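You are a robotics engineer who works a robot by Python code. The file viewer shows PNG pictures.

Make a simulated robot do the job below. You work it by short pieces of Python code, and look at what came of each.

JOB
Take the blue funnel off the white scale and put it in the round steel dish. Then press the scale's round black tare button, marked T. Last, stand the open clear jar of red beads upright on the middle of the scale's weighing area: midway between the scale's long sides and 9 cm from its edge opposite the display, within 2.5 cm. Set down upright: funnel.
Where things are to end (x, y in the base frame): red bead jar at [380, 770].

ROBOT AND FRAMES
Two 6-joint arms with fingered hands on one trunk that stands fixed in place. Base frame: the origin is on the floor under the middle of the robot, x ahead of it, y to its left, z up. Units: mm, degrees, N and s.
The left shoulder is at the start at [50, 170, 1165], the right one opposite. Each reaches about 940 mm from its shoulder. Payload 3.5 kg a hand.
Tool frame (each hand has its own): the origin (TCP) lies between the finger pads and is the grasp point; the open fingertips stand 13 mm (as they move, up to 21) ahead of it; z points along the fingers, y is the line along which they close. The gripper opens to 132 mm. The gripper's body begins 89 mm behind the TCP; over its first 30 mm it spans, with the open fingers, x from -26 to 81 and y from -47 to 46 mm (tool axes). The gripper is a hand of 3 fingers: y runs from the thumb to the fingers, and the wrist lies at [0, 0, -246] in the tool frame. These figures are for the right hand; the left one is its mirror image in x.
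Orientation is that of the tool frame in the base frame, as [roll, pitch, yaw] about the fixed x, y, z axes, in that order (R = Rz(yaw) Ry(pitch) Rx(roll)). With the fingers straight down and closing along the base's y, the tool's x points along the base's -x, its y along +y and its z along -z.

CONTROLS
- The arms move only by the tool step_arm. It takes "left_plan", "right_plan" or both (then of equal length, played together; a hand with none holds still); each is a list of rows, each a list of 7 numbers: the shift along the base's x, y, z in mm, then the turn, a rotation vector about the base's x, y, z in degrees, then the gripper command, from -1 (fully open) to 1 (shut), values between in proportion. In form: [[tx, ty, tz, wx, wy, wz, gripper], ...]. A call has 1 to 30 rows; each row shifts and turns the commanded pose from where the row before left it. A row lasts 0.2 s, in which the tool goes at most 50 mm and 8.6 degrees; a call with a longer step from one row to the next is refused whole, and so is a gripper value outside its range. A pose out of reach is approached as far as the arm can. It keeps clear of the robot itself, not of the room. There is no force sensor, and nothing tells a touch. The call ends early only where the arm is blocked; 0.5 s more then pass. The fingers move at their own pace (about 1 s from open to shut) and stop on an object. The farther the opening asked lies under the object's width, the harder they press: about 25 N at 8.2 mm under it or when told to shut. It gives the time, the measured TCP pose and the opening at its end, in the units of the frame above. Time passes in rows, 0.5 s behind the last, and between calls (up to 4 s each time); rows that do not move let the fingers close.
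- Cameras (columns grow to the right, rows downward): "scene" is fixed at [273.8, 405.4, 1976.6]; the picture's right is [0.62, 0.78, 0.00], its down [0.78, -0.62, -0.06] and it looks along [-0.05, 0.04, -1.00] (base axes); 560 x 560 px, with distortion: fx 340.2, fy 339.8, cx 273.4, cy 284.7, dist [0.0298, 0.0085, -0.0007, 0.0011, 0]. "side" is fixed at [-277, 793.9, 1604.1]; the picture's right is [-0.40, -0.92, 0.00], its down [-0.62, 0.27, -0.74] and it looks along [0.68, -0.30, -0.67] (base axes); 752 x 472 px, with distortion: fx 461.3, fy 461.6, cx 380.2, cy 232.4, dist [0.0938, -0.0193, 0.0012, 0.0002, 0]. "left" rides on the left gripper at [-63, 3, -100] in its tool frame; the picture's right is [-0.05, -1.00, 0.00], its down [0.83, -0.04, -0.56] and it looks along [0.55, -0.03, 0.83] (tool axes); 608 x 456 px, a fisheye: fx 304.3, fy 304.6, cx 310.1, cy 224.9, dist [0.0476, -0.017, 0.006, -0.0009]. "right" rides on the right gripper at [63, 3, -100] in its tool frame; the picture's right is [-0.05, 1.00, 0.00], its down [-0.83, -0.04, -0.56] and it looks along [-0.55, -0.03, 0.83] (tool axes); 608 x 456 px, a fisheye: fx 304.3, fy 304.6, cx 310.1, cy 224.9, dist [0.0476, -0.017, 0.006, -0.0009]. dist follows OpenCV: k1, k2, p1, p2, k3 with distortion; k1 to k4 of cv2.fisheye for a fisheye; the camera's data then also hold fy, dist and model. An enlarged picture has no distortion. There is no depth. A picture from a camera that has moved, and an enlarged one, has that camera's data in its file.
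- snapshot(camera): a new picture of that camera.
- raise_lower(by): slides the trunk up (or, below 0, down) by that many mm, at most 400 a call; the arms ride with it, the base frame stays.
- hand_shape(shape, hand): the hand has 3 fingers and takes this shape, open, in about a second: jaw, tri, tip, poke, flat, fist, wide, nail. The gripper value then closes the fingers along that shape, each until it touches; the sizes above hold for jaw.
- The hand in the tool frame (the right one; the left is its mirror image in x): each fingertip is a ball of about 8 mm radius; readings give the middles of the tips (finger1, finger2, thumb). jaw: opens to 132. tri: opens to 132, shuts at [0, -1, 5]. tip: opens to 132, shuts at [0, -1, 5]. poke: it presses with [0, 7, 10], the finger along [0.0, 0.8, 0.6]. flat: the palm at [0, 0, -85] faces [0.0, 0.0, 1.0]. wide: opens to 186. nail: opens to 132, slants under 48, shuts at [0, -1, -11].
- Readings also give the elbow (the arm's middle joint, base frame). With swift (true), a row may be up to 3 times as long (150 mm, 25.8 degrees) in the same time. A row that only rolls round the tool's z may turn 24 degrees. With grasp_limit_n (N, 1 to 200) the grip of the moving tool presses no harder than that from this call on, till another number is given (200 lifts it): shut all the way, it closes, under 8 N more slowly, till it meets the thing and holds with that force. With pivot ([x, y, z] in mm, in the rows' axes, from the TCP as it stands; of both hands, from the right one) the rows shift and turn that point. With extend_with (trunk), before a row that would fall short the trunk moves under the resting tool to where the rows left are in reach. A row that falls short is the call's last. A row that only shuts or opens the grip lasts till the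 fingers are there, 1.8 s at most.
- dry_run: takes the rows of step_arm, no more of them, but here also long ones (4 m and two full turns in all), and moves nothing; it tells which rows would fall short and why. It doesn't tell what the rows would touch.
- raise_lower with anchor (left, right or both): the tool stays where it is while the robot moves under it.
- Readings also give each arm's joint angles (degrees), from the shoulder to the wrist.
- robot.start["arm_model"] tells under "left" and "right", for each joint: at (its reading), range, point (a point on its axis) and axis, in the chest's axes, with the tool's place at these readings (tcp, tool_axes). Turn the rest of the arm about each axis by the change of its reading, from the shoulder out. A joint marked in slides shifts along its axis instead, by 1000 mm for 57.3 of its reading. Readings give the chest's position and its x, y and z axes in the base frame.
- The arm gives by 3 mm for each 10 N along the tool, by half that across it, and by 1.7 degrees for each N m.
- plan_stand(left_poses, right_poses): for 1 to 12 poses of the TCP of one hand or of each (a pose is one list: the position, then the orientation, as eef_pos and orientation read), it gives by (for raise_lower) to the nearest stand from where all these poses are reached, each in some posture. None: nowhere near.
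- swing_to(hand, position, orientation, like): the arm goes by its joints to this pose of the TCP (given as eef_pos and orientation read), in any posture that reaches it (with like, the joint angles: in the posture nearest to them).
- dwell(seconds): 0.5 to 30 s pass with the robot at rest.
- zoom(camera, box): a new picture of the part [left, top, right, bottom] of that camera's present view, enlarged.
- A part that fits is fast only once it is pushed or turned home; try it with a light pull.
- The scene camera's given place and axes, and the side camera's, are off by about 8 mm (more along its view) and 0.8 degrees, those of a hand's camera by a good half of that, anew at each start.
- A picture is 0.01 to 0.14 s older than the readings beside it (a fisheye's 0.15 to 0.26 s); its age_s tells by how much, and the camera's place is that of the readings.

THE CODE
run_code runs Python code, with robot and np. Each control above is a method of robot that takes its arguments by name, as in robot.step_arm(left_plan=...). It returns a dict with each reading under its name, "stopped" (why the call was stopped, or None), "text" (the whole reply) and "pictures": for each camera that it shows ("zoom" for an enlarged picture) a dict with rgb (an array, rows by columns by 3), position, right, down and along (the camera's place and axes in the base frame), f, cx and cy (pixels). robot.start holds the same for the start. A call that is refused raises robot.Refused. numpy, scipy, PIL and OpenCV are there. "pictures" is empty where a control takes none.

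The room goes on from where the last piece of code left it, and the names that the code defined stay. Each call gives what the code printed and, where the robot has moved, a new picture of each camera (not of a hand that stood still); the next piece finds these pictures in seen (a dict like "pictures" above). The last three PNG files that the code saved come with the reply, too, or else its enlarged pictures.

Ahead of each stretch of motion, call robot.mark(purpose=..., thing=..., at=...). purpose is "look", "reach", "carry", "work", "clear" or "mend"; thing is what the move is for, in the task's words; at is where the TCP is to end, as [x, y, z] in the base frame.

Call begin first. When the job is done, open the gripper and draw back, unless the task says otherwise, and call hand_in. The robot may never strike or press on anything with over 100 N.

Request:
begin()

```text
The code runs in /workdir/runs/start0.
t: 0.0
left_eef_pos: [456.3, 490.6, 1155.2]
left_orientation: [180.0, 0.0, -180.0]
left_gripper_width: 132.0
left_shape: jaw
left_fingertips: [[-11.5, 72.9, 5.0], [11.4, 73.5, 5.3], [0.4, -75.3, 4.0]]
left_joint angles: [38.4, 114.7, 0.0, 8.5, 0.0, -114.7, 51.6]
left_elbow: [385.4, 433.3, 1364.0]
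right_eef_pos: [569.3, 84.5, 1187.4]
right_orientation: [-180.0, 0.0, 179.9]
right_gripper_width: 132.1
right_shape: jaw
right_fingertips: [[11.7, 74.7, 4.3], [-11.5, 73.9, 4.7], [0.0, -74.7, 4.3]]
right_joint angles: [-26.0, 115.1, 0.0, 12.5, 0.0, -115.1, -64.0]
right_elbow: [486.5, 44.0, 1392.2]
trunk travel left (down, up): [-650.0, 60.0]
chest position: [0.1, 1.7, 1164.4]
chest axes: [[1.0, 0.0, 0.0], [0.0, 1.0, -0.0007], [0.0, 0.0007, 1.0]]
at 0 s; pictures: scene, right, left, side
```

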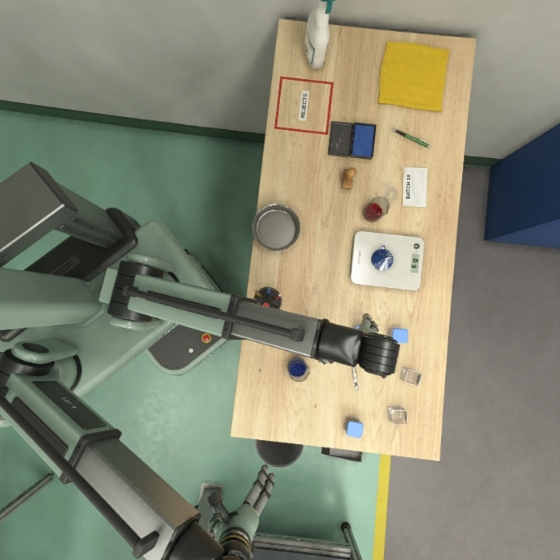

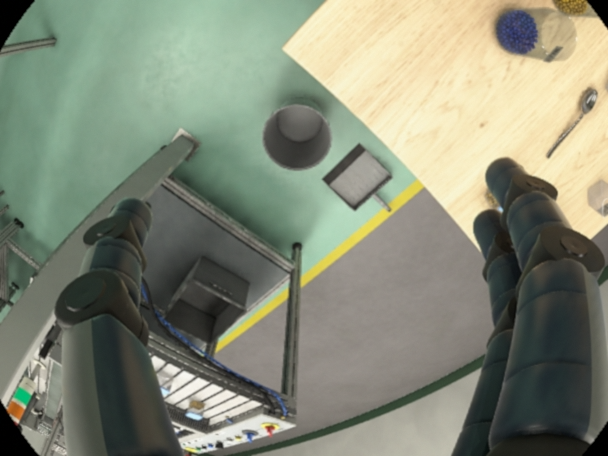

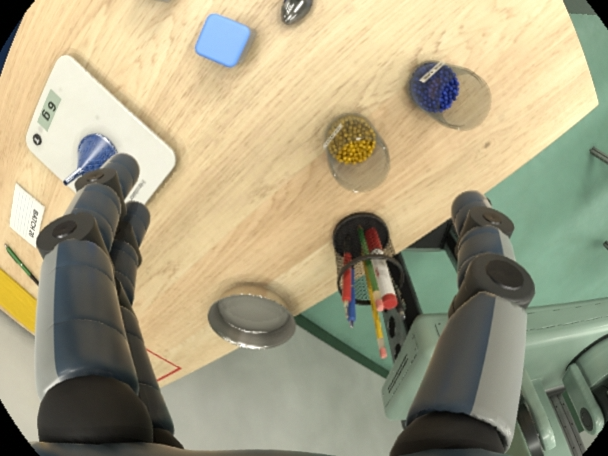

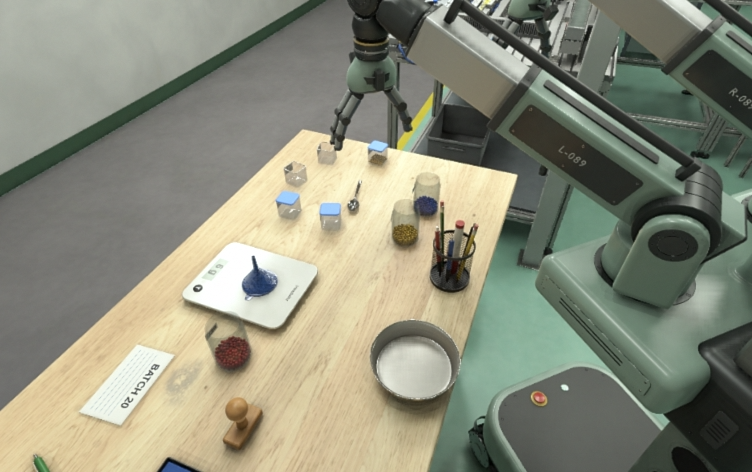

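```python
import numpy as np, cv2, json
from PIL import Image
S=robot.start
print(S.keys())
for k,p in S['pictures'].items():
    print(k,{a:(b if a!='rgb' else b.shape) for a,b in p.items()})
print(json.dumps(S['arm_model'],default=str))
Z={}
Z['sc1']=robot.zoom(camera='scene',box=[340,185,450,295])['pictures']['zoom']
Z['sd1']=robot.zoom(camera='side',box=[170,230,330,390])['pictures']['zoom']
Z['l1']=robot.zoom(camera='left',box=[10,40,200,230])['pictures']['zoom']
for k in Z: print(k,{a:(b if a!='rgb' else b.shape) for a,b in Z[k].items()})
```

```text
dict_keys(['stopped', 'text', 't', 'left_eef_pos', 'left_orientation', 'left_gripper_width', 'left_shape', 'left_fingertips', 'left_joint angles', 'left_elbow', 'right_eef_pos', 'right_orientation', 'right_gripper_width', 'right_shape', 'right_fingertips', 'right_joint angles', 'right_elbow', 'trunk travel left (down, up)', 'chest position', 'chest axes', 'pictures', 'arm_model'])
scene {'position': array([ 273.8,  405.4, 1976.6]), 'right': array([0.6213, 0.7836, 0.    ]), 'down': array([ 0.7819, -0.62  , -0.064 ]), 'along': array([-0.0502,  0.0398, -0.9979]), 'f': 340.2, 'cx': 273.4, 'cy': 284.7, 'fy': 339.8, 'dist': array([ 0.0298,  0.0085, -0.0007,  0.0011,  0.    ]), 'model': 'radial', 'age_s': 0.031, 'rgb': (560, 560, 3)}
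right {'position': array([ 507.3,   87.8, 1289. ]), 'right': array([ 5.190e-02,  9.986e-01, -4.000e-04]), 'down': array([ 0.8313, -0.0429,  0.5542]), 'along': array([ 0.5534, -0.029 , -0.8324]), 'f': 304.3, 'cx': 310.1, 'cy': 224.9, 'fy': 304.6, 'dist': array([ 0.0476, -0.017 ,  0.006 , -0.0009]), 'model': 'fisheye', 'age_s': 0.254, 'rgb': (456, 608, 3)}
left {'position': array([ 518.7,  494.8, 1255.3]), 'right': array([ 0.0523, -0.9987, -0.0012]), 'down': array([-0.8306, -0.0441,  0.5552]), 'along': array([-0.5545, -0.028 , -0.8317]), 'f': 304.3, 'cx': 310.1, 'cy': 224.9, 'fy': 304.6, 'dist': array([ 0.0476, -0.017 ,  0.006 , -0.0009]), 'model': 'fisheye', 'age_s': 0.179, 'rgb': (456, 608, 3)}
side {'position': array([-277. ,  793.9, 1604.1]), 'right': array([-0.4003, -0.9164,  0.    ]), 'down': array([-0.6176,  0.2698, -0.7387]), 'along': array([ 0.677 , -0.2957, -0.674 ]), 'f': 461.3, 'cx': 380.2, 'cy': 232.4, 'fy': 461.6, 'dist': array([ 0.0938, -0.0193,  0.0012,  0.0002,  0.    ]), 'model': 'radial', 'age_s': 0.051, 'rgb': (472, 752, 3)}
{"left": {"at": [38.36, 114.65, 0.0, 8.53, 0.0, -114.65, 51.64], "range": [[-107.0, 107.0], [38.0, 138.0], [0.0, 0.0], [0.0, 16.0], [-164.0, 164.0], [-115.0, 115.0], [-172.0, 172.0]], "point": [[49.9, 169.3, -129.2], [49.9, 169.2, 0.8], [263.7, 338.3, 126.1], [384.1, 433.5, 196.6], [384.1, 433.5, 196.6], [455.4, 489.9, 238.4], [455.4, 490.0, 173.4]], "axis": [[0.0, -0.0007, 1.0], [0.6206, -0.7842, -0.0005], [0.0, 0.0, 0.0], [0.7127, 0.5637, 0.4176], [-0.7127, -0.5637, -0.4176], [0.6206, -0.7841, -0.0005], [-0.0001, -0.0007, 1.0]], "slides": [false, false, false, true, false, false, false], "tcp": [455.4, 490.1, -8.0], "tool_axes": [[-1.0, 0.0, -0.0001], [0.0, 1.0, 0.0007], [0.0001, 0.0007, -1.0]]}, "right": {"at": [-26.02, 115.07, 0.0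, 12.5, 0.0, -115.07, -63.98], "range": [[-107.0, 107.0], [38.0, 138.0], [0.0, 0.0], [0.0, 16.0], [-164.0, 164.0], [-115.0, 115.0], [-172.0, 172.0]], "point": [[49.9, -170.7, -129.4], [49.9, -170.8, 0.6], [294.1, -51.7, 127.8], [488.0, 42.9, 228.8], [488.0, 42.9, 228.8], [569.4, 82.6, 271.2], [569.4, 82.7, 206.2]], "axis": [[0.0, 0.0007, -1.0], [0.4387, -0.8986, -0.0006], [0.0, 0.0, 0.0], [0.8139, 0.3971, 0.4241], [0.8139, 0.3971, 0.4241], [0.4387, -0.8986, -0.0005], [0.0001, 0.0006, -1.0]], "slides": [false, false, false, true, false, false, false], "tcp": [569.4, 82.8, 24.9], "tool_axes": [[-1.0, 0.0, -0.0001], [0.0, 1.0, 0.0006], [0.0001, 0.0006, -1.0]]}}
sc1 {'position': array([ 273.8,  405.4, 1976.6]), 'right': array([0.6213, 0.7836, 0.    ]), 'down': array([ 0.7819, -0.62  , -0.064 ]), 'along': array([-0.0502,  0.0398, -0.9979]), 'f': 1737.6, 'cx': -335.6, 'cy': 507.4, 'age_s': 0.031, 'rgb': (560, 560, 3)}
sd1 {'position': array([-277. ,  793.9, 1604.1]), 'right': array([-0.4003, -0.9164,  0.    ]), 'down': array([-0.6176,  0.2698, -0.7387]), 'along': array([ 0.677 , -0.2957, -0.674 ]), 'f': 1377.2, 'cx': 758.3, 'cy': 7.3, 'age_s': 0.051, 'rgb': (472, 752, 3)}
l1 {'position': array([ 518.7,  494.8, 1255.3]), 'right': array([ 0.0523, -0.9987, -0.0012]), 'down': array([-0.8306, -0.0441,  0.5552]), 'along': array([-0.5545, -0.028 , -0.8317]), 'f': 452.1, 'cx': 777.9, 'cy': 537.8, 'age_s': 0.179, 'rgb': (608, 608, 3)}
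at 0 s; pictures: 002_zoom.png, 003_zoom.png, 004_zoom.png
```

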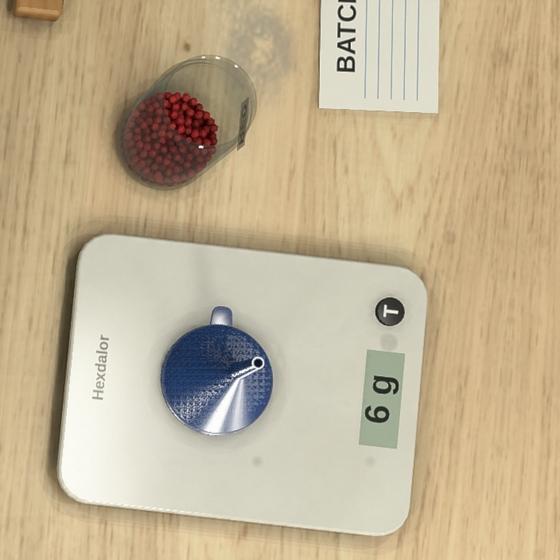

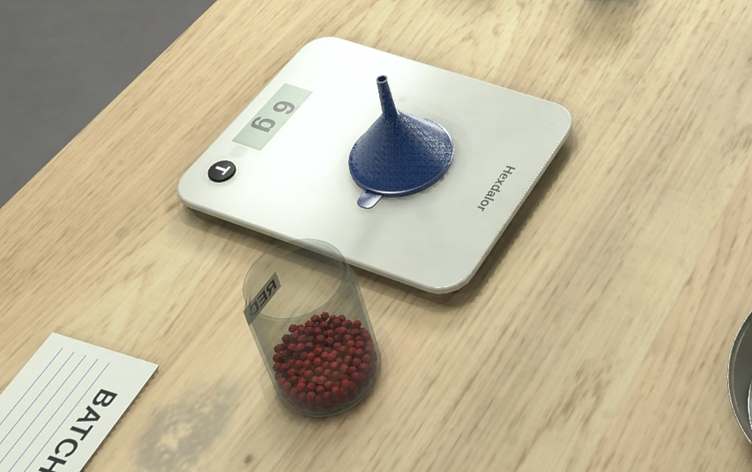

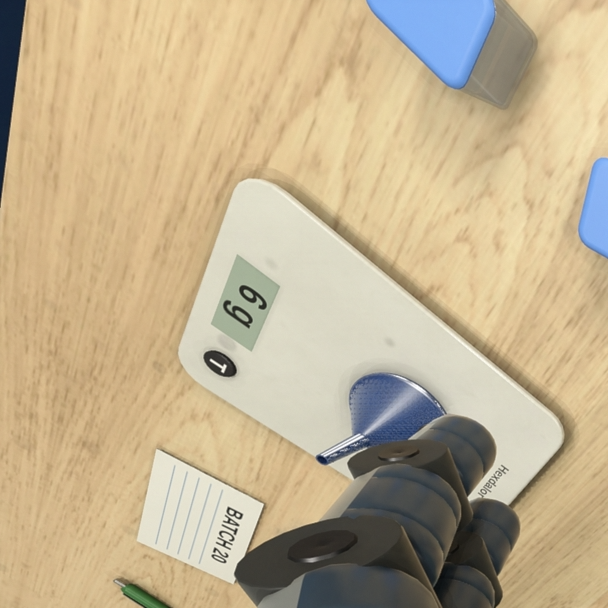

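```python
def ray(p,uv):
    u,v=uv
    fy=p.get('fy',p['f'])
    if 'dist' in p and p.get('dist') is not None:
        K=np.array([[p['f'],0,p['cx']],[0,fy,p['cy']],[0,0,1]])
        pt=np.array([[[u,v]]],float)
        if p['model']=='fisheye': x,y=cv2.fisheye.undistortPoints(pt,K,np.array(p['dist']))[0,0]
        else: x,y=cv2.undistortPoints(pt,K,np.array(p['dist']))[0,0]
    else:
        x,y=(u-p['cx'])/p['f'],(v-p['cy'])/fy
    d=x*np.array(p['right'])+y*np.array(p['down'])+np.array(p['along'])
    return np.array(p['position'],float),d/np.linalg.norm(d)
def tri(*obs):
    A=np.zeros((3,3));b=np.zeros(3);rs=[ray(p,uv) for p,uv in obs]
    for o,d in rs:
        M=np.eye(3)-np.outer(d,d);A+=M;b+=M@o
    X=np.linalg.solve(A,b)
    return X.round(1),[round(float(np.linalg.norm(np.cross(X-o,d))),1) for o,d in rs]
def onz(p,uv,z):
    o,d=ray(p,uv);return (o+d*(z-o[2])/d[2]).round(1)
def proj(p,X):
    X=np.array(X,float)-p['position']
    c=np.array([X@p['right'],X@p['down'],X@p['along']])
    fy=p.get('fy',p['f'])
    if 'dist' in p and p.get('dist') is not None:
        K=np.array([[p['f'],0,p['cx']],[0,fy,p['cy']],[0,0,1]])
        if p['model']=='fisheye': return cv2.fisheye.projectPoints(c.reshape(1,1,3),np.zeros(3),np.zeros(3),K,np.array(p['dist']))[0][0,0]
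        return cv2.projectPoints(c.reshape(1,1,3),np.zeros(3),np.zeros(3),K,np.array(p['dist']))[0][0,0]
    return np.array([p['cx']+p['f']*c[0]/c[2],p['cy']+fy*c[1]/c[2]])
sc,sd,l1=Z['sc1'],Z['sd1'],Z['l1']
for n,a,b,c in [('T',(390,311),(222,171),(219,363)),('spout',(258,362),(382,78),(321,459)),('disp1',(367,349),(262,150),(255,352)),('disp2',(405,353),(232,138),(211,328)),('disp3',(397,448),(282,83),(238,255)),('disp4',(359,444),(311,94),(282,283)),('card',(319,108),(159,365),(265,502)),('card2',(438,113),(54,333),(157,450))]:
    print(n,tri((sc,a),(sd,b)),tri((sc,a),(sd,b),(l1,c)),tri((sc,a),(l1,c)),tri((sd,b),(l1,c)))
Z['sc2']=robot.zoom(camera='scene',box=[235,185,325,275])['pictures']['zoom']
Z['sd2']=robot.zoom(camera='side',box=[350,300,490,420])['pictures']['zoom']
Z['l2']=robot.zoom(camera='left',box=[190,260,320,370])['pictures']['zoom']
```

```text
T (array([403.9, 875.1, 919. ]), [2.9, 2.9]) (array([412.7, 880.2, 915.4]), [10.9, 2.8, 13.5]) (array([413.5, 879.7, 918.1]), [12.1, 12.1]) (array([418.9, 883.7, 914.6]), [7.7, 7.7])
spout (array([370.7, 764.7, 991.3]), [2.5, 2.5]) (array([378.2, 769.1, 987.8]), [9.6, 2.8, 11.9]) (array([378.3, 771.7, 986.4]), [10.7, 10.7]) (array([383.5, 771.4, 987.8]), [7.0, 7.0])
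disp1 (array([413.2, 848.8, 918.2]), [2.5, 2.5]) (array([421.8, 853.4, 913.9]), [10.0, 2.6, 12.3]) (array([422.3, 854.5, 914.4]), [11.1, 11.1]) (array([427.7, 856.3, 913.1]), [7.0, 7.0])
disp2 (array([429.3, 864.9, 920.6]), [2.9, 2.9]) (array([437.4, 869.2, 917.9]), [10.1, 2.5, 12.4]) (array([438.1, 867.6, 921.8]), [11.2, 11.2]) (array([443.1, 872.6, 917.1]), [7.0, 7.0])
disp3 (array([472.1, 825.5, 916.7]), [3.5, 3.5]) (array([480.8, 829.6, 913.8]), [10.8, 2.1, 12.7]) (array([481.1, 826.7, 919.5]), [11.7, 11.7]) (array([487.2, 833.3, 912.6]), [6.9, 6.9])
disp4 (array([456. , 809.3, 914.4]), [3.1, 3.1]) (array([465.4, 813.8, 910.2]), [11.0, 2.4, 13.1]) (array([465.9, 813.5, 912.6]), [12.0, 12.0]) (array([472. , 817. , 909.1]), [7.2, 7.2])
card (array([279.5, 930.5, 903.6]), [3.7, 3.7]) (array([287.3, 936.7, 897.6]), [11.1, 1.5, 12.3]) (array([287. , 938.8, 896.1]), [11.7, 11.7]) (array([293.1, 940.3, 897.1]), [6.4, 6.4])
card2 (array([328.1, 986.3, 903.7]), [3.0, 3.0]) (array([335.7, 991.9, 900.7]), [10.4, 2.6, 12.9]) (array([336.8, 990.5, 904. ]), [11.6, 11.6]) (array([341., 996., 900.]), [7.4, 7.4])
at 0 s; pictures: 005_zoom.png, 006_zoom.png, 007_zoom.png
```

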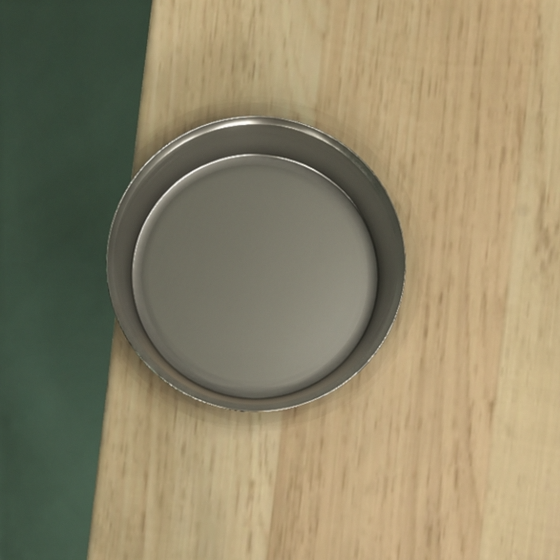

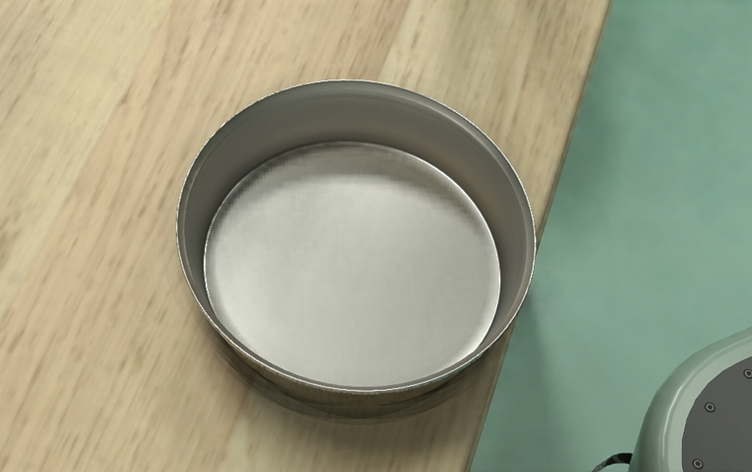

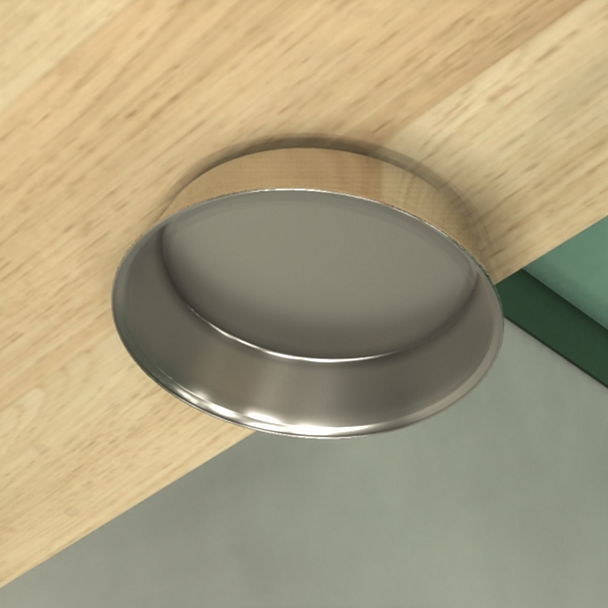

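```python
from scipy.spatial.transform import Rotation as Rot
def RM(o): return Rot.from_euler('xyz',o,degrees=True).as_matrix()
def tips(r,h='left'):
    return np.array(r[h+'_eef_pos'])+np.array(r[h+'_fingertips'])@RM(r[h+'_orientation']).T
print(tips(S),tips(S,'right'))
Z['sd3']=robot.zoom(camera='side',box=[310,70,430,170])['pictures']['zoom']
Z['sc3']=robot.zoom(camera='scene',box=[325,295,425,395])['pictures']['zoom']
Z['sc4']=robot.zoom(camera='scene',box=[200,455,300,555])['pictures']['zoom']
for k in ['sd3','sc3']: print(k,[proj(Z[k],t).round(0) for t in tips(S)])
print([proj(Z['sc4'],t).round(0) for t in tips(S,'right')])
print([proj(S['pictures']['left'],t).round(0) for t in tips(S)])
print([proj(S['pictures']['right'],t).round(0) for t in tips(S,'right')])
```

```text
[[ 467.8  563.5 1150.2]
 [ 444.9  564.1 1149.9]
 [ 455.9  415.3 1151.2]] [[ 557.73039385  159.22030657 1183.1       ]
 [ 580.92896225  158.37981617 1182.7       ]
 [ 569.16962397    9.80011377 1183.1       ]]
sd3 [array([206., 299.]), array([224., 328.]), array([554., 237.])]
sc3 [array([282., 190.]), array([249., 147.]), array([ -3., 385.])]
[array([370., 117.]), array([405., 165.]), array([ 92., 383.])]
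[array([139., 179.]), array([149., 224.]), array([480., 220.])]
[array([487., 178.]), array([473., 223.]), array([144., 216.])]
at 0 s; pictures: 008_zoom.png, 009_zoom.png, 010_zoom.png
```

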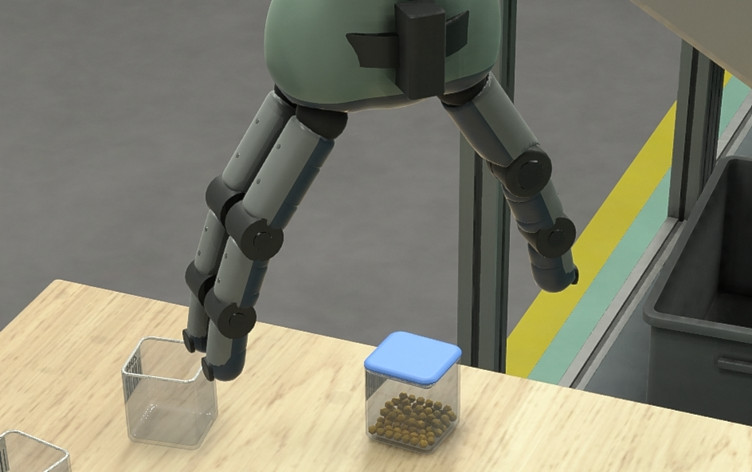

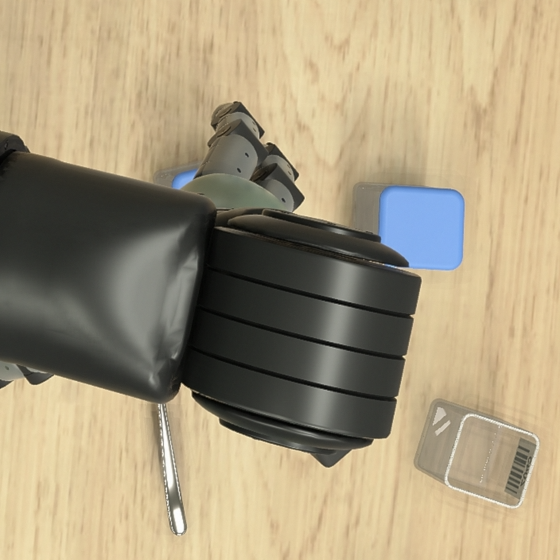

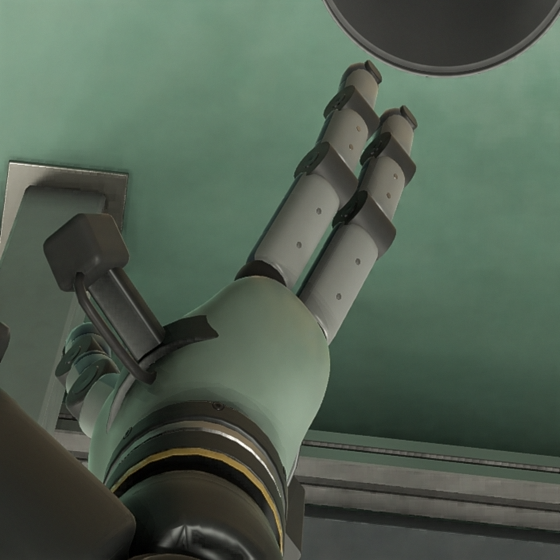

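```python
Z['l3']=robot.zoom(camera='left',box=[60,130,180,260])['pictures']['zoom']
Z['l4']=robot.zoom(camera='left',box=[420,160,540,280])['pictures']['zoom']
Z['l5']=robot.zoom(camera='left',box=[180,0,330,100])['pictures']['zoom']
for k in ['l3','l4']: print(k,[proj(Z[k],t).round(0) for t in tips(S)])
```

```text
l3 [array([439., 268.]), array([488., 430.]), array([1653.,  415.])]
l4 [array([-1101.,   141.]), array([-1047.,   324.]), array([265., 307.])]
at 0 s; pictures: 011_zoom.png, 012_zoom.png, 013_zoom.png
```

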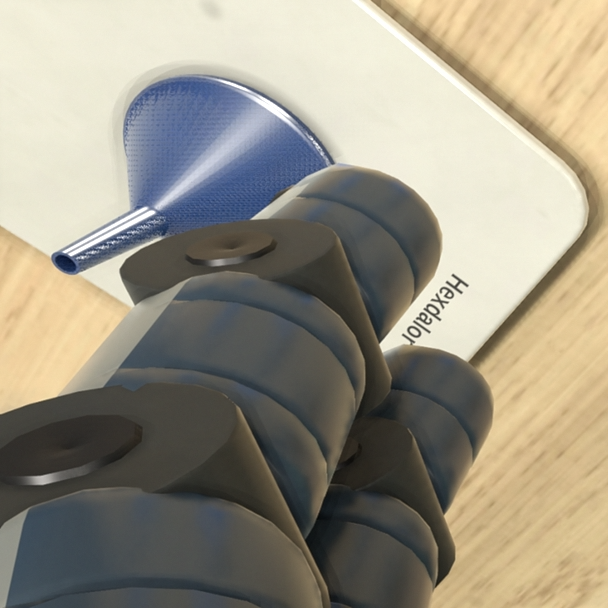

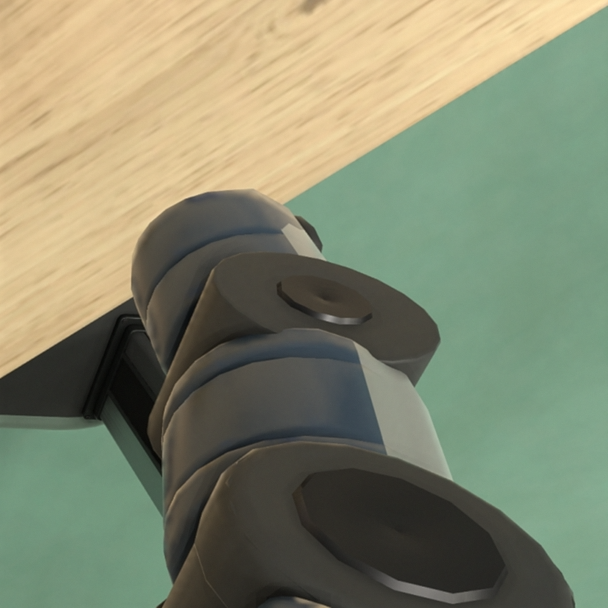

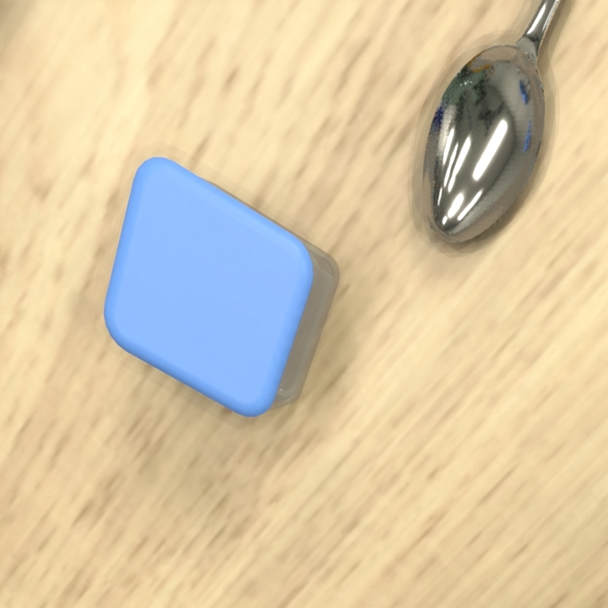

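```python
Z['sd4']=robot.zoom(camera='side',box=[260,120,400,240])['pictures']['zoom']
Z['sd5']=robot.zoom(camera='side',box=[380,155,530,265])['pictures']['zoom']
Z['sc5']=robot.zoom(camera='scene',box=[220,340,340,460])['pictures']['zoom']
```

```text
at 0 s; pictures: 014_zoom.png, 015_zoom.png, 016_zoom.png
```

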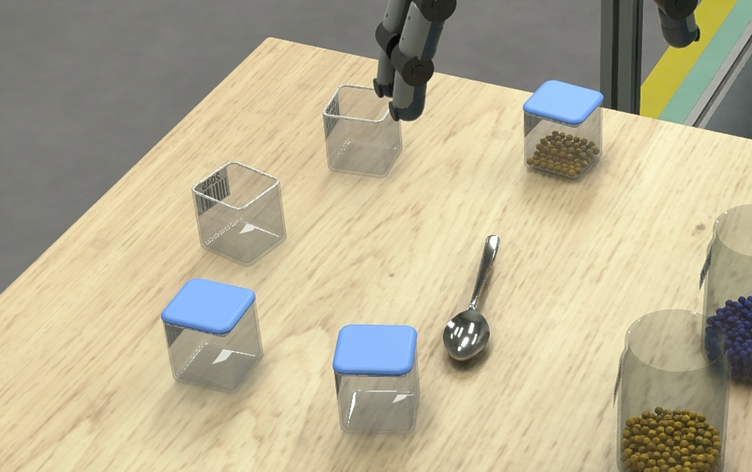

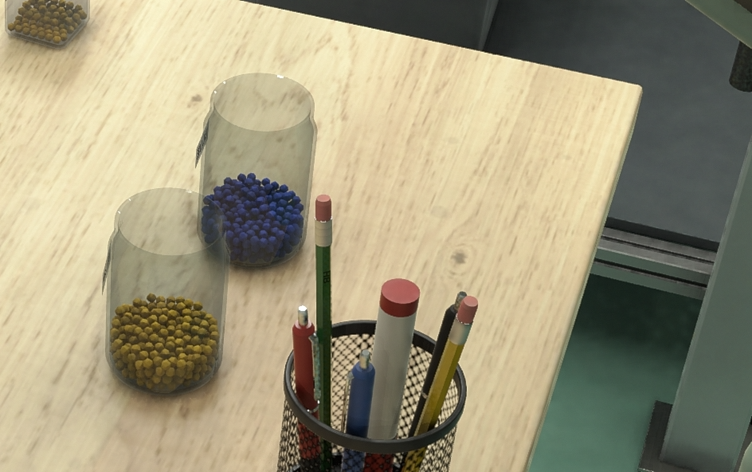

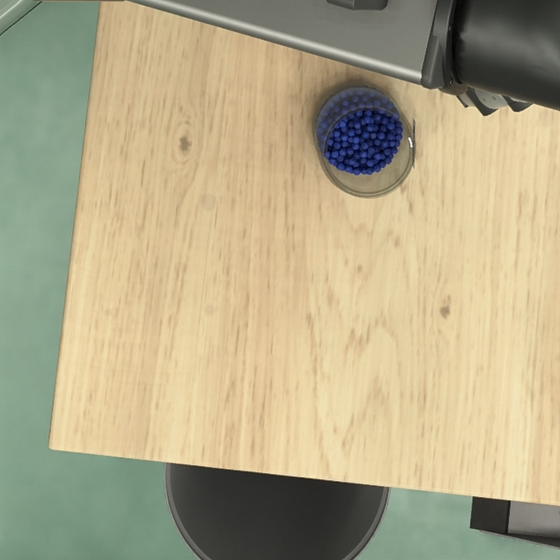

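```python
Z['l6']=robot.zoom(camera='left',box=[460,40,608,188])['pictures']['zoom']
Z['r1']=robot.zoom(camera='right',box=[270,0,608,220])['pictures']['zoom']
Z['sc6']=robot.zoom(camera='scene',box=[330,350,450,470])['pictures']['zoom']
```

```text
at 0 s; pictures: 017_zoom.png, 018_zoom.png, 019_zoom.png
```

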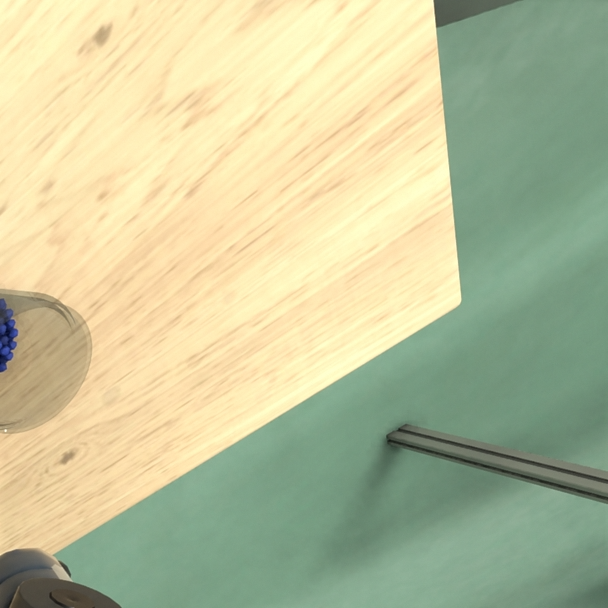

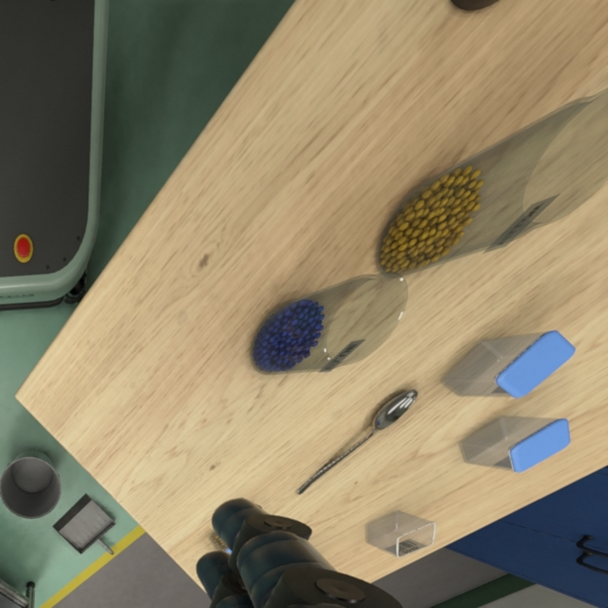

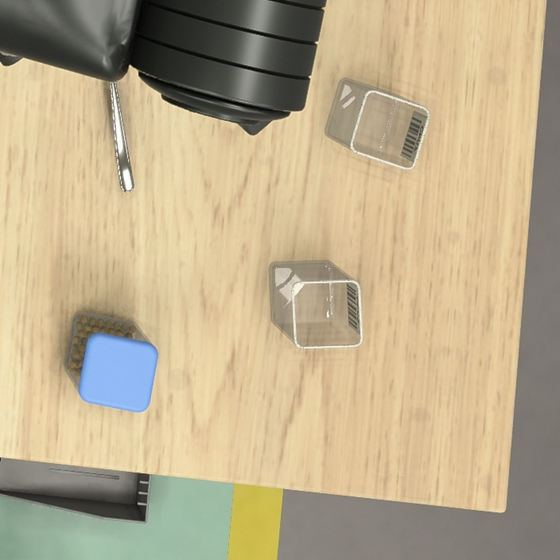

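```python
from scipy.optimize import least_squares
CAM={'sc':'scene','sd':'side','l':'left','r':'right'}
def camof(k):
    import re
    return CAM[re.match('[a-z]+',k).group(0)]
OBS={ # name: [(pic,uv)]
'T':[('sc1',(390,311)),('sd1',(222,171)),('l1',(219,363))],
'spout':[('sc1',(258,362)),('sd1',(382,78)),('l1',(321,459)),('l3',(66,263))],
'd1':[('sc1',(367,349)),('sd1',(262,150)),('l1',(255,352))],
'd2':[('sc1',(405,353)),('sd1',(232,138)),('l1',(211,328))],
'd3':[('sc1',(397,448)),('sd1',(282,83)),('l1',(238,255))],
'd4':[('sc1',(359,444)),('sd1',(311,94)),('l1',(282,283))],
'card1':[('sc1',(319,108)),('sd1',(159,365)),('l1',(265,502))],
'card2':[('sc1',(438,113)),('sd1',(54,333)),('l1',(157,450))],
'k1':[('sc5',(185,144)),('sd5',(459,257)),('l6',(68,457)),('r1',(204,262))],
'k2':[('sc5',(445,311)),('sd5',(196,99)),('l6',(102,35)),('r1',(213,466))],
'c1':[('sc5',(49,449)),('sd5',(642,86)),('l6',(462,301)),('r1',(15,397))],
'c2':[('sc6',(506,513)),('sd4',(269,37))],
'spoonend':[('sc6',(127,191)),('sd4',(493,236)),('r1',(298,493))],
'spoontip':[('sd4',(461,360)),('r1',(416,392)),('l5',(451,241))],
'lid1':[('sc6',(119,372)),('sd4',(564,100))],
'lid2':[('sd4',(376,347)),('l5',(207,285))],
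'lid3':[('sd4',(209,303)),('sc3',(421,227))],
}
TABLE=['card1','card2','k1','k2','c1','c2']
tl,tr=tips(S),tips(S,'right')
KNOWN=[('sd3',(205,334),tl[0],1.5),('sd3',(225,362),tl[1],1.5),('sd3',(552,273),tl[2],1.5),
('sc4',(358,82),tr[0],1.5),('sc4',(396,127),tr[1],1.5),
('l3',(365,241),tl[0],1.0),('l3',(430,406),tl[1],1.0),('l4',(212,265),tl[2],1.0)]
cams=['scene','side','left','right']
def corr(p,c):
    q=dict(p);B=np.array([p['right'],p['down'],p['along']]).T
    u,_,vt=np.linalg.svd(B);B=u@vt
    q['position']=np.array(p['position'])+B@c[:3]
    B2=B@Rot.from_rotvec(np.radians(c[3:])).as_matrix()
    q['right'],q['down'],q['along']=B2.T
    return q
def runBA(verbose=True):
    global C,PT,ZT
    names=list(OBS)
    X0=[tri(*[(Z[k],uv) for k,uv in OBS[n]])[0] for n in names]
    x0=np.r_[np.zeros(24),900,np.ravel(X0)]
    def res(x,rep=False):
        c={n:x[6*i:6*i+6] for i,n in enumerate(cams)};r=[]
        for n in cams:
            s=np.array([6,6,10,.6,.6,.6])*(1 if n in('scene','side') else .55)
            r+=list(c[n]/s)
        P={k:corr(Z[k],c[camof(k)]) for k in Z}
        for i,n in enumerate(names):
            X=x[25+3*i:28+3*i]
            for k,uv in OBS[n]:
                p=P[k];d=(X-p['position'])@p['along']
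                e=(proj(p,X)-uv)*d/p['f'];r+=list(e/0.8)
                if rep:print(n,k,e.round(1),end='; ')
            if n in TABLE:r.append((X[2]-x[24])/0.7)
            if rep:print(X.round(1))
        for k,uv,X,s in KNOWN:
            p=P[k];d=(X-p['position'])@p['along']
            e=(proj(p,X)-uv)*d/p['f'];r+=list(e/s)
            if rep:print('known',k,e.round(1))
        return np.array(r)
    o=least_squares(res,x0)
    if verbose:res(o.x,True)
    C={n:o.x[6*i:6*i+6] for i,n in enumerate(cams)};ZT=o.x[24]
    PT={n:o.x[25+3*i:28+3*i] for i,n in enumerate(names)}
    cov=np.linalg.inv(o.jac.T@o.jac);sd_=np.sqrt(np.diag(cov))
    print({k:v.round(2) for k,v in C.items()},ZT,sd_[24:31].round(1),o.cost)
runBA()
def CZ(k): return corr(Z[k],C[camof(k)])
```

```text
T sc1 [0.6 0.1]; T sd1 [-0.4 -0.4]; T l1 [0.6 0.3]; [421.3 872.9 921.1]
spout sc1 [0.2 0.3]; spout sd1 [-0.5 -0.1]; spout l1 [0.6 0.4]; spout l3 [-0.2 -0. ]; [386.5 761.8 995. ]
d1 sc1 [-0.7  0.4]; d1 sd1 [-0.1  0.3]; d1 l1 [-0.6 -0. ]; [430.  845.9 920. ]
d2 sc1 [-0.5 -0.5]; d2 sd1 [0.5 0.1]; d2 l1 [-0.4 -0.5]; [445.6 861.9 923.5]
d3 sc1 [ 0.4 -0.5]; d3 sd1 [1.2 0.5]; d3 l1 [-0.4 -0.3]; [488.6 822.2 920.2]
d4 sc1 [0.6 0.3]; d4 sd1 [0.3 0.3]; d4 l1 [-0.   0.3]; [473.3 806.2 917.3]
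card1 sc1 [0.3 0.4]; card1 sd1 [ 0.1 -0.1]; card1 l1 [-0.1  0.7]; [296.7 929.1 902.7]
card2 sc1 [-0.4 -0.5]; card2 sd1 [-0.7 -0.3]; card2 l1 [ 0.6 -0.8]; [345.2 985.5 903.6]
k1 sc5 [-0.2  0.2]; k1 sd5 [0.3 0.5]; k1 l6 [ 0.  -0.3]; k1 r1 [0.4 0.2]; [417.  245.3 903.3]
k2 sc5 [ 0.  -0.4]; k2 sd5 [0.1 0.3]; k2 l6 [-0.1  0.8]; k2 r1 [-0.2  1.5]; [611.3 312.2 903.4]
c1 sc5 [0.2 0.4]; c1 sd5 [-0.3 -0.2]; c1 l6 [0.4 0.4]; c1 r1 [ 0.2 -0.5]; [517.   50.4 902.6]
c2 sc6 [-0.3  0.1]; c2 sd4 [-0.3 -0.1]; [970.9 504.2 903.1]
spoonend sc6 [ 0.4 -0.2]; spoonend sd4 [0.8 0.4]; spoonend r1 [0.2 0.4]; [653.2 443.3 905.5]
spoontip sd4 [ 0.6 -1. ]; spoontip r1 [-0.7 -1.7]; spoontip l5 [-1.4 -0.9]; [533.9 511.3 912.8]
lid1 sc6 [-0.5  0.1]; lid1 sd4 [-0.5 -0.1]; [719.1 365.3 954.3]
lid2 sd4 [-0.9 -0.2]; lid2 l5 [0.8 0.2]; [519.  569.1 951.1]
lid3 sd4 [-0. -0.]; lid3 sc3 [-0.  0.]; [593.5 645.9 953.3]
known sd3 [0.1 0. ]
known sd3 [-0.7  0.4]
known sd3 [ 0.6 -0. ]
known sc4 [ 0.7 -0.5]
known sc4 [-0.8  0.2]
known l3 [ 0.6 -0.4]
known l3 [-0.3 -0. ]
known l4 [0.6 0.3]
{'scene': array([ 2.69,  5.05, -6.97, -0.35,  0.31,  0.34]), 'side': array([-0.19, -4.04,  1.22,  0.66,  0.08, -0.26]), 'left': array([ 5.44,  3.47,  1.93, -0.12,  0.37,  0.5 ]), 'right': array([-0.96, -1.23,  8.63, -0.21, -0.42, -0.4 ])} 903.1141257644908 [1.5 1.6 1.9 1.6 1.3 1.4 1.3] 30.87654034593565
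at 0 s; pictures: none, as the robot has not moved
```

```python
def fitcirc(obs,x0):
    # horizontal circle cx,cy,z,r
    def res(x):
        r=[]
        for p,pts in obs:
            for uv in pts:
                o,d=ray(p,uv);X=o+d*(x[2]-o[2])/d[2]
                r.append(np.hypot(*(X[:2]-x[:2]))-x[3])
        return r
    o=least_squares(res,x0);return o.x.round(1),np.round(o.fun,1)
print('dish rim',fitcirc([(CZ('sc2'),[(107,262),(256,116),(406,262),(256,411)]),(CZ('sd2'),[(177,228),(345,80),(536,240),(370,392)]),(CZ('l2'),[(112,300),(300,189),(504,325),(325,438)])],[130,530,950,70]))
print('dish floor',fitcirc([(CZ('sc2'),[(132,275),(255,154),(378,275),(255,398)]),(CZ('sd2'),[(204,268),(345,142),(501,280)]),(CZ('l2'),[(330,361),(200,317),(440,334)])],[130,530,905,60]))
print('funnel rim',fitcirc([(CZ('sc1'),[(161,379),(216,435),(272,380),(216,324)]),(CZ('sd1'),[(349,160),(395,196),(454,150)]),(CZ('l3'),[(123,135),(190,75),(300,125)])],[385,760,920,32]))
Z['sc7']=robot.zoom(camera='scene',box=[355,185,400,230])['pictures']['zoom']
Z['sd7']=robot.zoom(camera='side',box=[190,305,280,380])['pictures']['zoom']
Z['sd8']=robot.zoom(camera='side',box=[220,245,300,310])['pictures']['zoom']
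```

```text
dish rim (array([102.6, 563.8, 944. ,  74.1]), array([-0.4, -0.2,  0.5,  0.1, -0.3, -0.1, -0. ,  0.3, -0.1, -0.2,  0.3,
        0.1]))
dish floor (array([102.2, 563.7, 915.1,  62.9]), array([-0.5, -0.3,  0.2,  0.4,  0.1, -0.7, -0.2, -0.2,  0.1,  1. ]))
funnel rim (array([386. , 761.5, 922.9,  34.5]), array([-0.1,  0.3, -0.5, -0.6, -0.5,  0.6,  0.1,  1. ,  0.2, -0.4]))
at 0 s; pictures: 020_zoom.png, 021_zoom.png, 022_zoom.png
```

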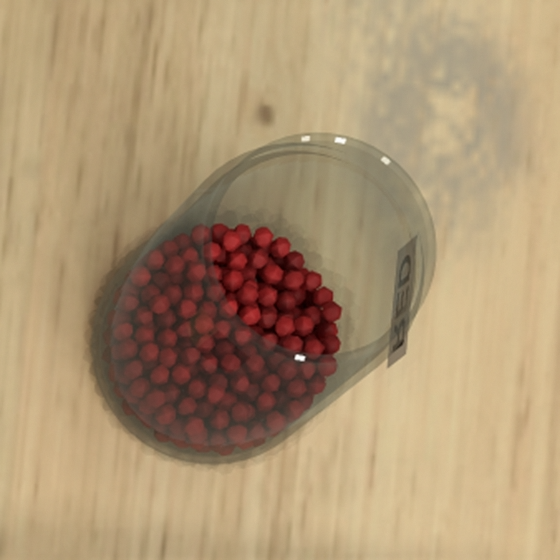

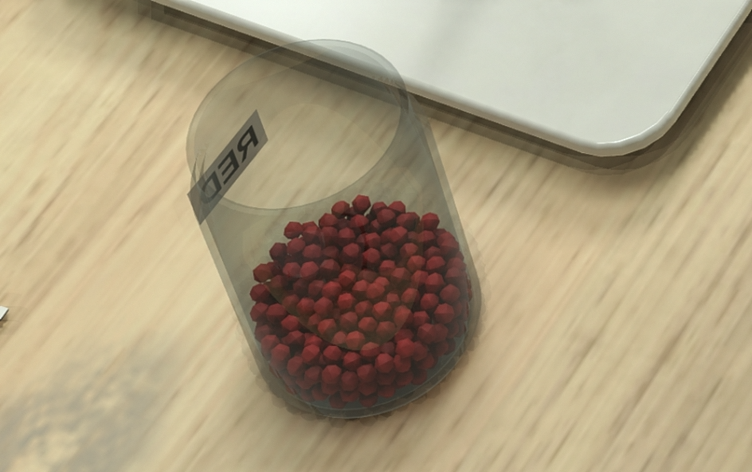

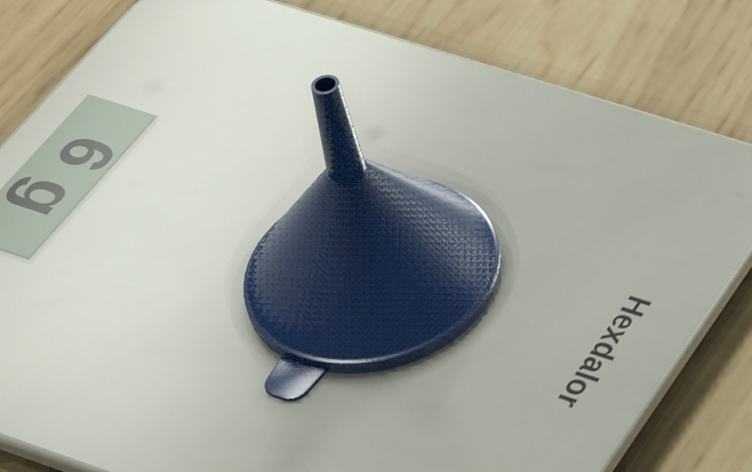

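```python
print('jar rim',fitcirc([(CZ('sc7'),[(207,235),(310,143),(425,250),(320,358),(250,333)]),(CZ('sd7'),[(270,208),(380,160),(406,95),(330,40),(240,70),(197,150)])],[250,850,990,30]))
print('jar foot',fitcirc([(CZ('sc7'),[(101,345),(130,428),(210,460)]),(CZ('sd7'),[(350,418),(440,380),(476,300),(280,392)])],[250,850,905,35]))
def overlay(p,curves,name,sc=1):
    im=np.ascontiguousarray(p['rgb']).copy()
    if sc!=1: im=cv2.resize(im,None,fx=sc,fy=sc,interpolation=cv2.INTER_CUBIC)
    for cv_ in curves:
        pts=np.array([(proj(p,X)+.5)*sc-.5 for X in cv_])
        if len(pts)==1: cv2.drawMarker(im,tuple(pts[0].round().astype(int)),(0,255,0),cv2.MARKER_CROSS,10,1)
        else: cv2.polylines(im,[(pts*16).astype(np.int32)],False,(0,255,0),1,cv2.LINE_AA,4)
    Image.fromarray(im).save(name)
def circ(x,y,z,r): 
    t=np.linspace(0,2*np.pi,60);return np.c_[x+r*np.cos(t),y+r*np.sin(t),z+0*t]
# scale edges on top
p=CZ('sc1')
E={'back':[(77,265),(59,465)],'top':[(115,234),(395,265)],'front':[(427,295),(409,510)],'bot':[(85,503),(378,535)]}
EP={k:[onz(p,uv,920) for uv in v] for k,v in E.items()};print(EP)
def line(k):
    a,b=EP[k];d=(b-a)[:2];d/=np.linalg.norm(d);return a[:2],d
def inter(k1,k2):
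    a,d=line(k1);b,e=line(k2);t=np.linalg.solve(np.c_[d,-e],b-a);return a+d*t[0]
cs=[inter('back','top'),inter('back','bot'),inter('front','bot'),inter('front','top')];print(np.round(cs,1))
mb=(cs[0]+cs[1])/2;mf=(cs[2]+cs[3])/2;ax=(mf-mb)/np.linalg.norm(mf-mb)
TG=mb+90*ax;print('len',np.linalg.norm(mf-mb),'wid',np.linalg.norm(cs[0]-cs[1]),'axis',ax,'target',TG)
print('neck',tri((CZ('sd8'),(349,173)),(CZ('l3'),(155,222))), 'tab',onz(CZ('sc1'),(221,306),921))
for a,b in [((311,86),(340,86)),((331,173),(367,170))]:
    print(np.linalg.norm(onz(CZ('sd8'),a,980)-onz(CZ('sd8'),b,980)))
print('button dia',np.linalg.norm(onz(p,(375,311),921)-onz(p,(405,311),921)))
```

```text
jar rim (array([252. , 836.8, 993.3,  26.1]), array([ 0.1, -0.4, -0.3, -0. , -0.3,  0.7, -0.3,  0.2,  0.4,  0.1, -0. ]))
jar foot (array([252.5, 838.1, 900.5,  28.5]), array([-0.7,  0.1, -0.3,  0.1,  0.1,  0.6,  0. ]))
{'back': [array([277.7, 740.2, 920. ]), array([366.5, 652.5, 920. ])], 'top': [array([277.5, 770.9, 920. ]), array([401., 894., 920.])], 'front': [array([427.8, 897.4, 920. ]), array([522.6, 802.7, 920. ])], 'bot': [array([394.5, 650. , 920. ]), array([522.4, 777.9, 920. ])]}
[[262.1 755.6]
 [381.8 637.3]
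 [534.9 790.4]
 [416.1 909.1]]
len 216.941656234485 wid 168.25917467895377 axis [0.7076813  0.70653179] target [385.67816988 760.04960709]
neck (array([385.7, 761.3, 961.9]), [0.1, 0.1]) tab [353.1 793.  921. ]
7.707788269017275
9.176055797563517
button dia 18.56906028855524
at 0 s; pictures: none, as the robot has not moved
```

```python
def ori(yaz,tilt=0,waz=0):
    # tool y at azimuth yaz, fingers down; then leaned by tilt so that the wrist lies toward azimuth waz
    y=np.array([np.cos(np.radians(yaz)),np.sin(np.radians(yaz)),0]);z=np.array([0,0,-1.]);R=np.c_[np.cross(y,z),y,z]
    w=np.array([np.cos(np.radians(waz)),np.sin(np.radians(waz)),0])
    return Rot.from_rotvec(np.cross([0,0,1],w)*np.radians(tilt)).as_matrix()@R
def longrows(p0,R0,poses,g=-1):
    rows=[]
    for p,R in poses:
        rows.append([*(np.array(p,float)-p0),*Rot.from_matrix(R@R0.T).as_rotvec(degrees=True),g]);p0=np.array(p,float);R0=R
    return [[float(a) for a in r] for r in rows]
P0=np.array(S['left_eef_pos']);R0=RM(S['left_orientation'])
for R in [ori(90),ori(120,9,140)]:
    r=robot.dry_run(left_plan=longrows(P0,R0,[((386,761,1050),R),((386,761,978),R),((380,750,1040),R),((103,567,1040),R),((103,567,962),R)]))
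    print(r['text'])
```

```text
left hand would fall short: row 4, 5 (row 4: joint 3 at its end (1 is at the shoulder); short by 5.0 mm and 0.0 degrees; the last pose is in reach with the trunk moved by -100.0 mm; with extend_with the robot looks for a place from which the rows are in reach)
left fingertips at the last pose, as now bent (base frame): [[114.0, 641.0, 958.0], [90.0, 641.0, 958.0], [102.0, 492.0, 959.0]]
every row is in reach
left fingertips at the last pose, as now bent (base frame): [[77.0, 636.0, 948.0], [56.0, 624.0, 946.0], [139.0, 502.0, 970.0]]
at 0 s; pictures: scene, side
```

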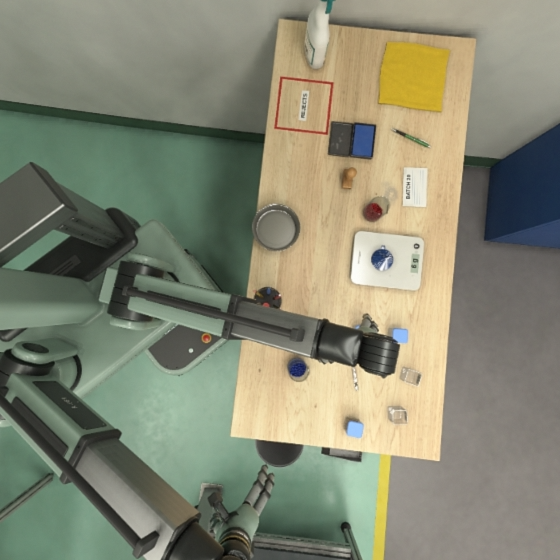

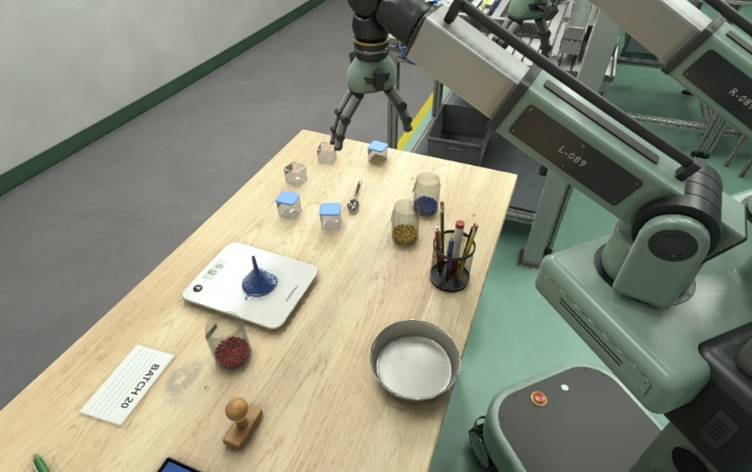

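```python
Lp=corr(S['pictures']['left'],C['left'])
print('green pencil',tri((CZ('sd5'),(323,199)),(Lp,(384,356))))
print('marker',tri((CZ('sd5'),(400,290)),(Lp,(391,304))))
print('holder',onz(corr(S['pictures']['scene'],C['scene']),(268,298),950))
for R in [ori(115,7,130),ori(120,8,135)]:
    r=robot.dry_run(left_plan=longrows(P0,R0,[((386,761,1050),R),((386,761,978),R),((380,750,1040),R),((103,565,1040),R),((103,565,962),R),((103,565,1050),R)]))
    print(r['text'])
```

```text
green pencil (array([ 280. ,  419.4, 1104.7]), [11.4, 11.4])
marker (array([ 272.8,  388.2, 1041.4]), [0.4, 0.4])
holder [257.6 407.7 950. ]
left hand would fall short: row 1 (row 1: joint 3 at its end (1 is at the shoulder); short by 9.0 mm and 1.0 degrees; another posture of the arm reaches the last pose; with extend_with the robot looks for a place from which the rows are in reach)
left fingertips at the last pose, as now bent (base frame): [[82.0, 637.0, 1037.0], [61.0, 626.0, 1037.0], [134.0, 497.0, 1056.0]]
left hand would fall short: row 1 (row 1: joint 3 at its end (1 is at the shoulder); short by 7.0 mm and 1.0 degrees; another posture of the arm reaches the last pose; with extend_with the robot looks for a place from which the rows are in reach)
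left fingertips at the last pose, as now bent (base frame): [[77.0, 634.0, 1036.0], [56.0, 622.0, 1035.0], [140.0, 500.0, 1057.0]]
at 0 s; pictures: scene, side
```

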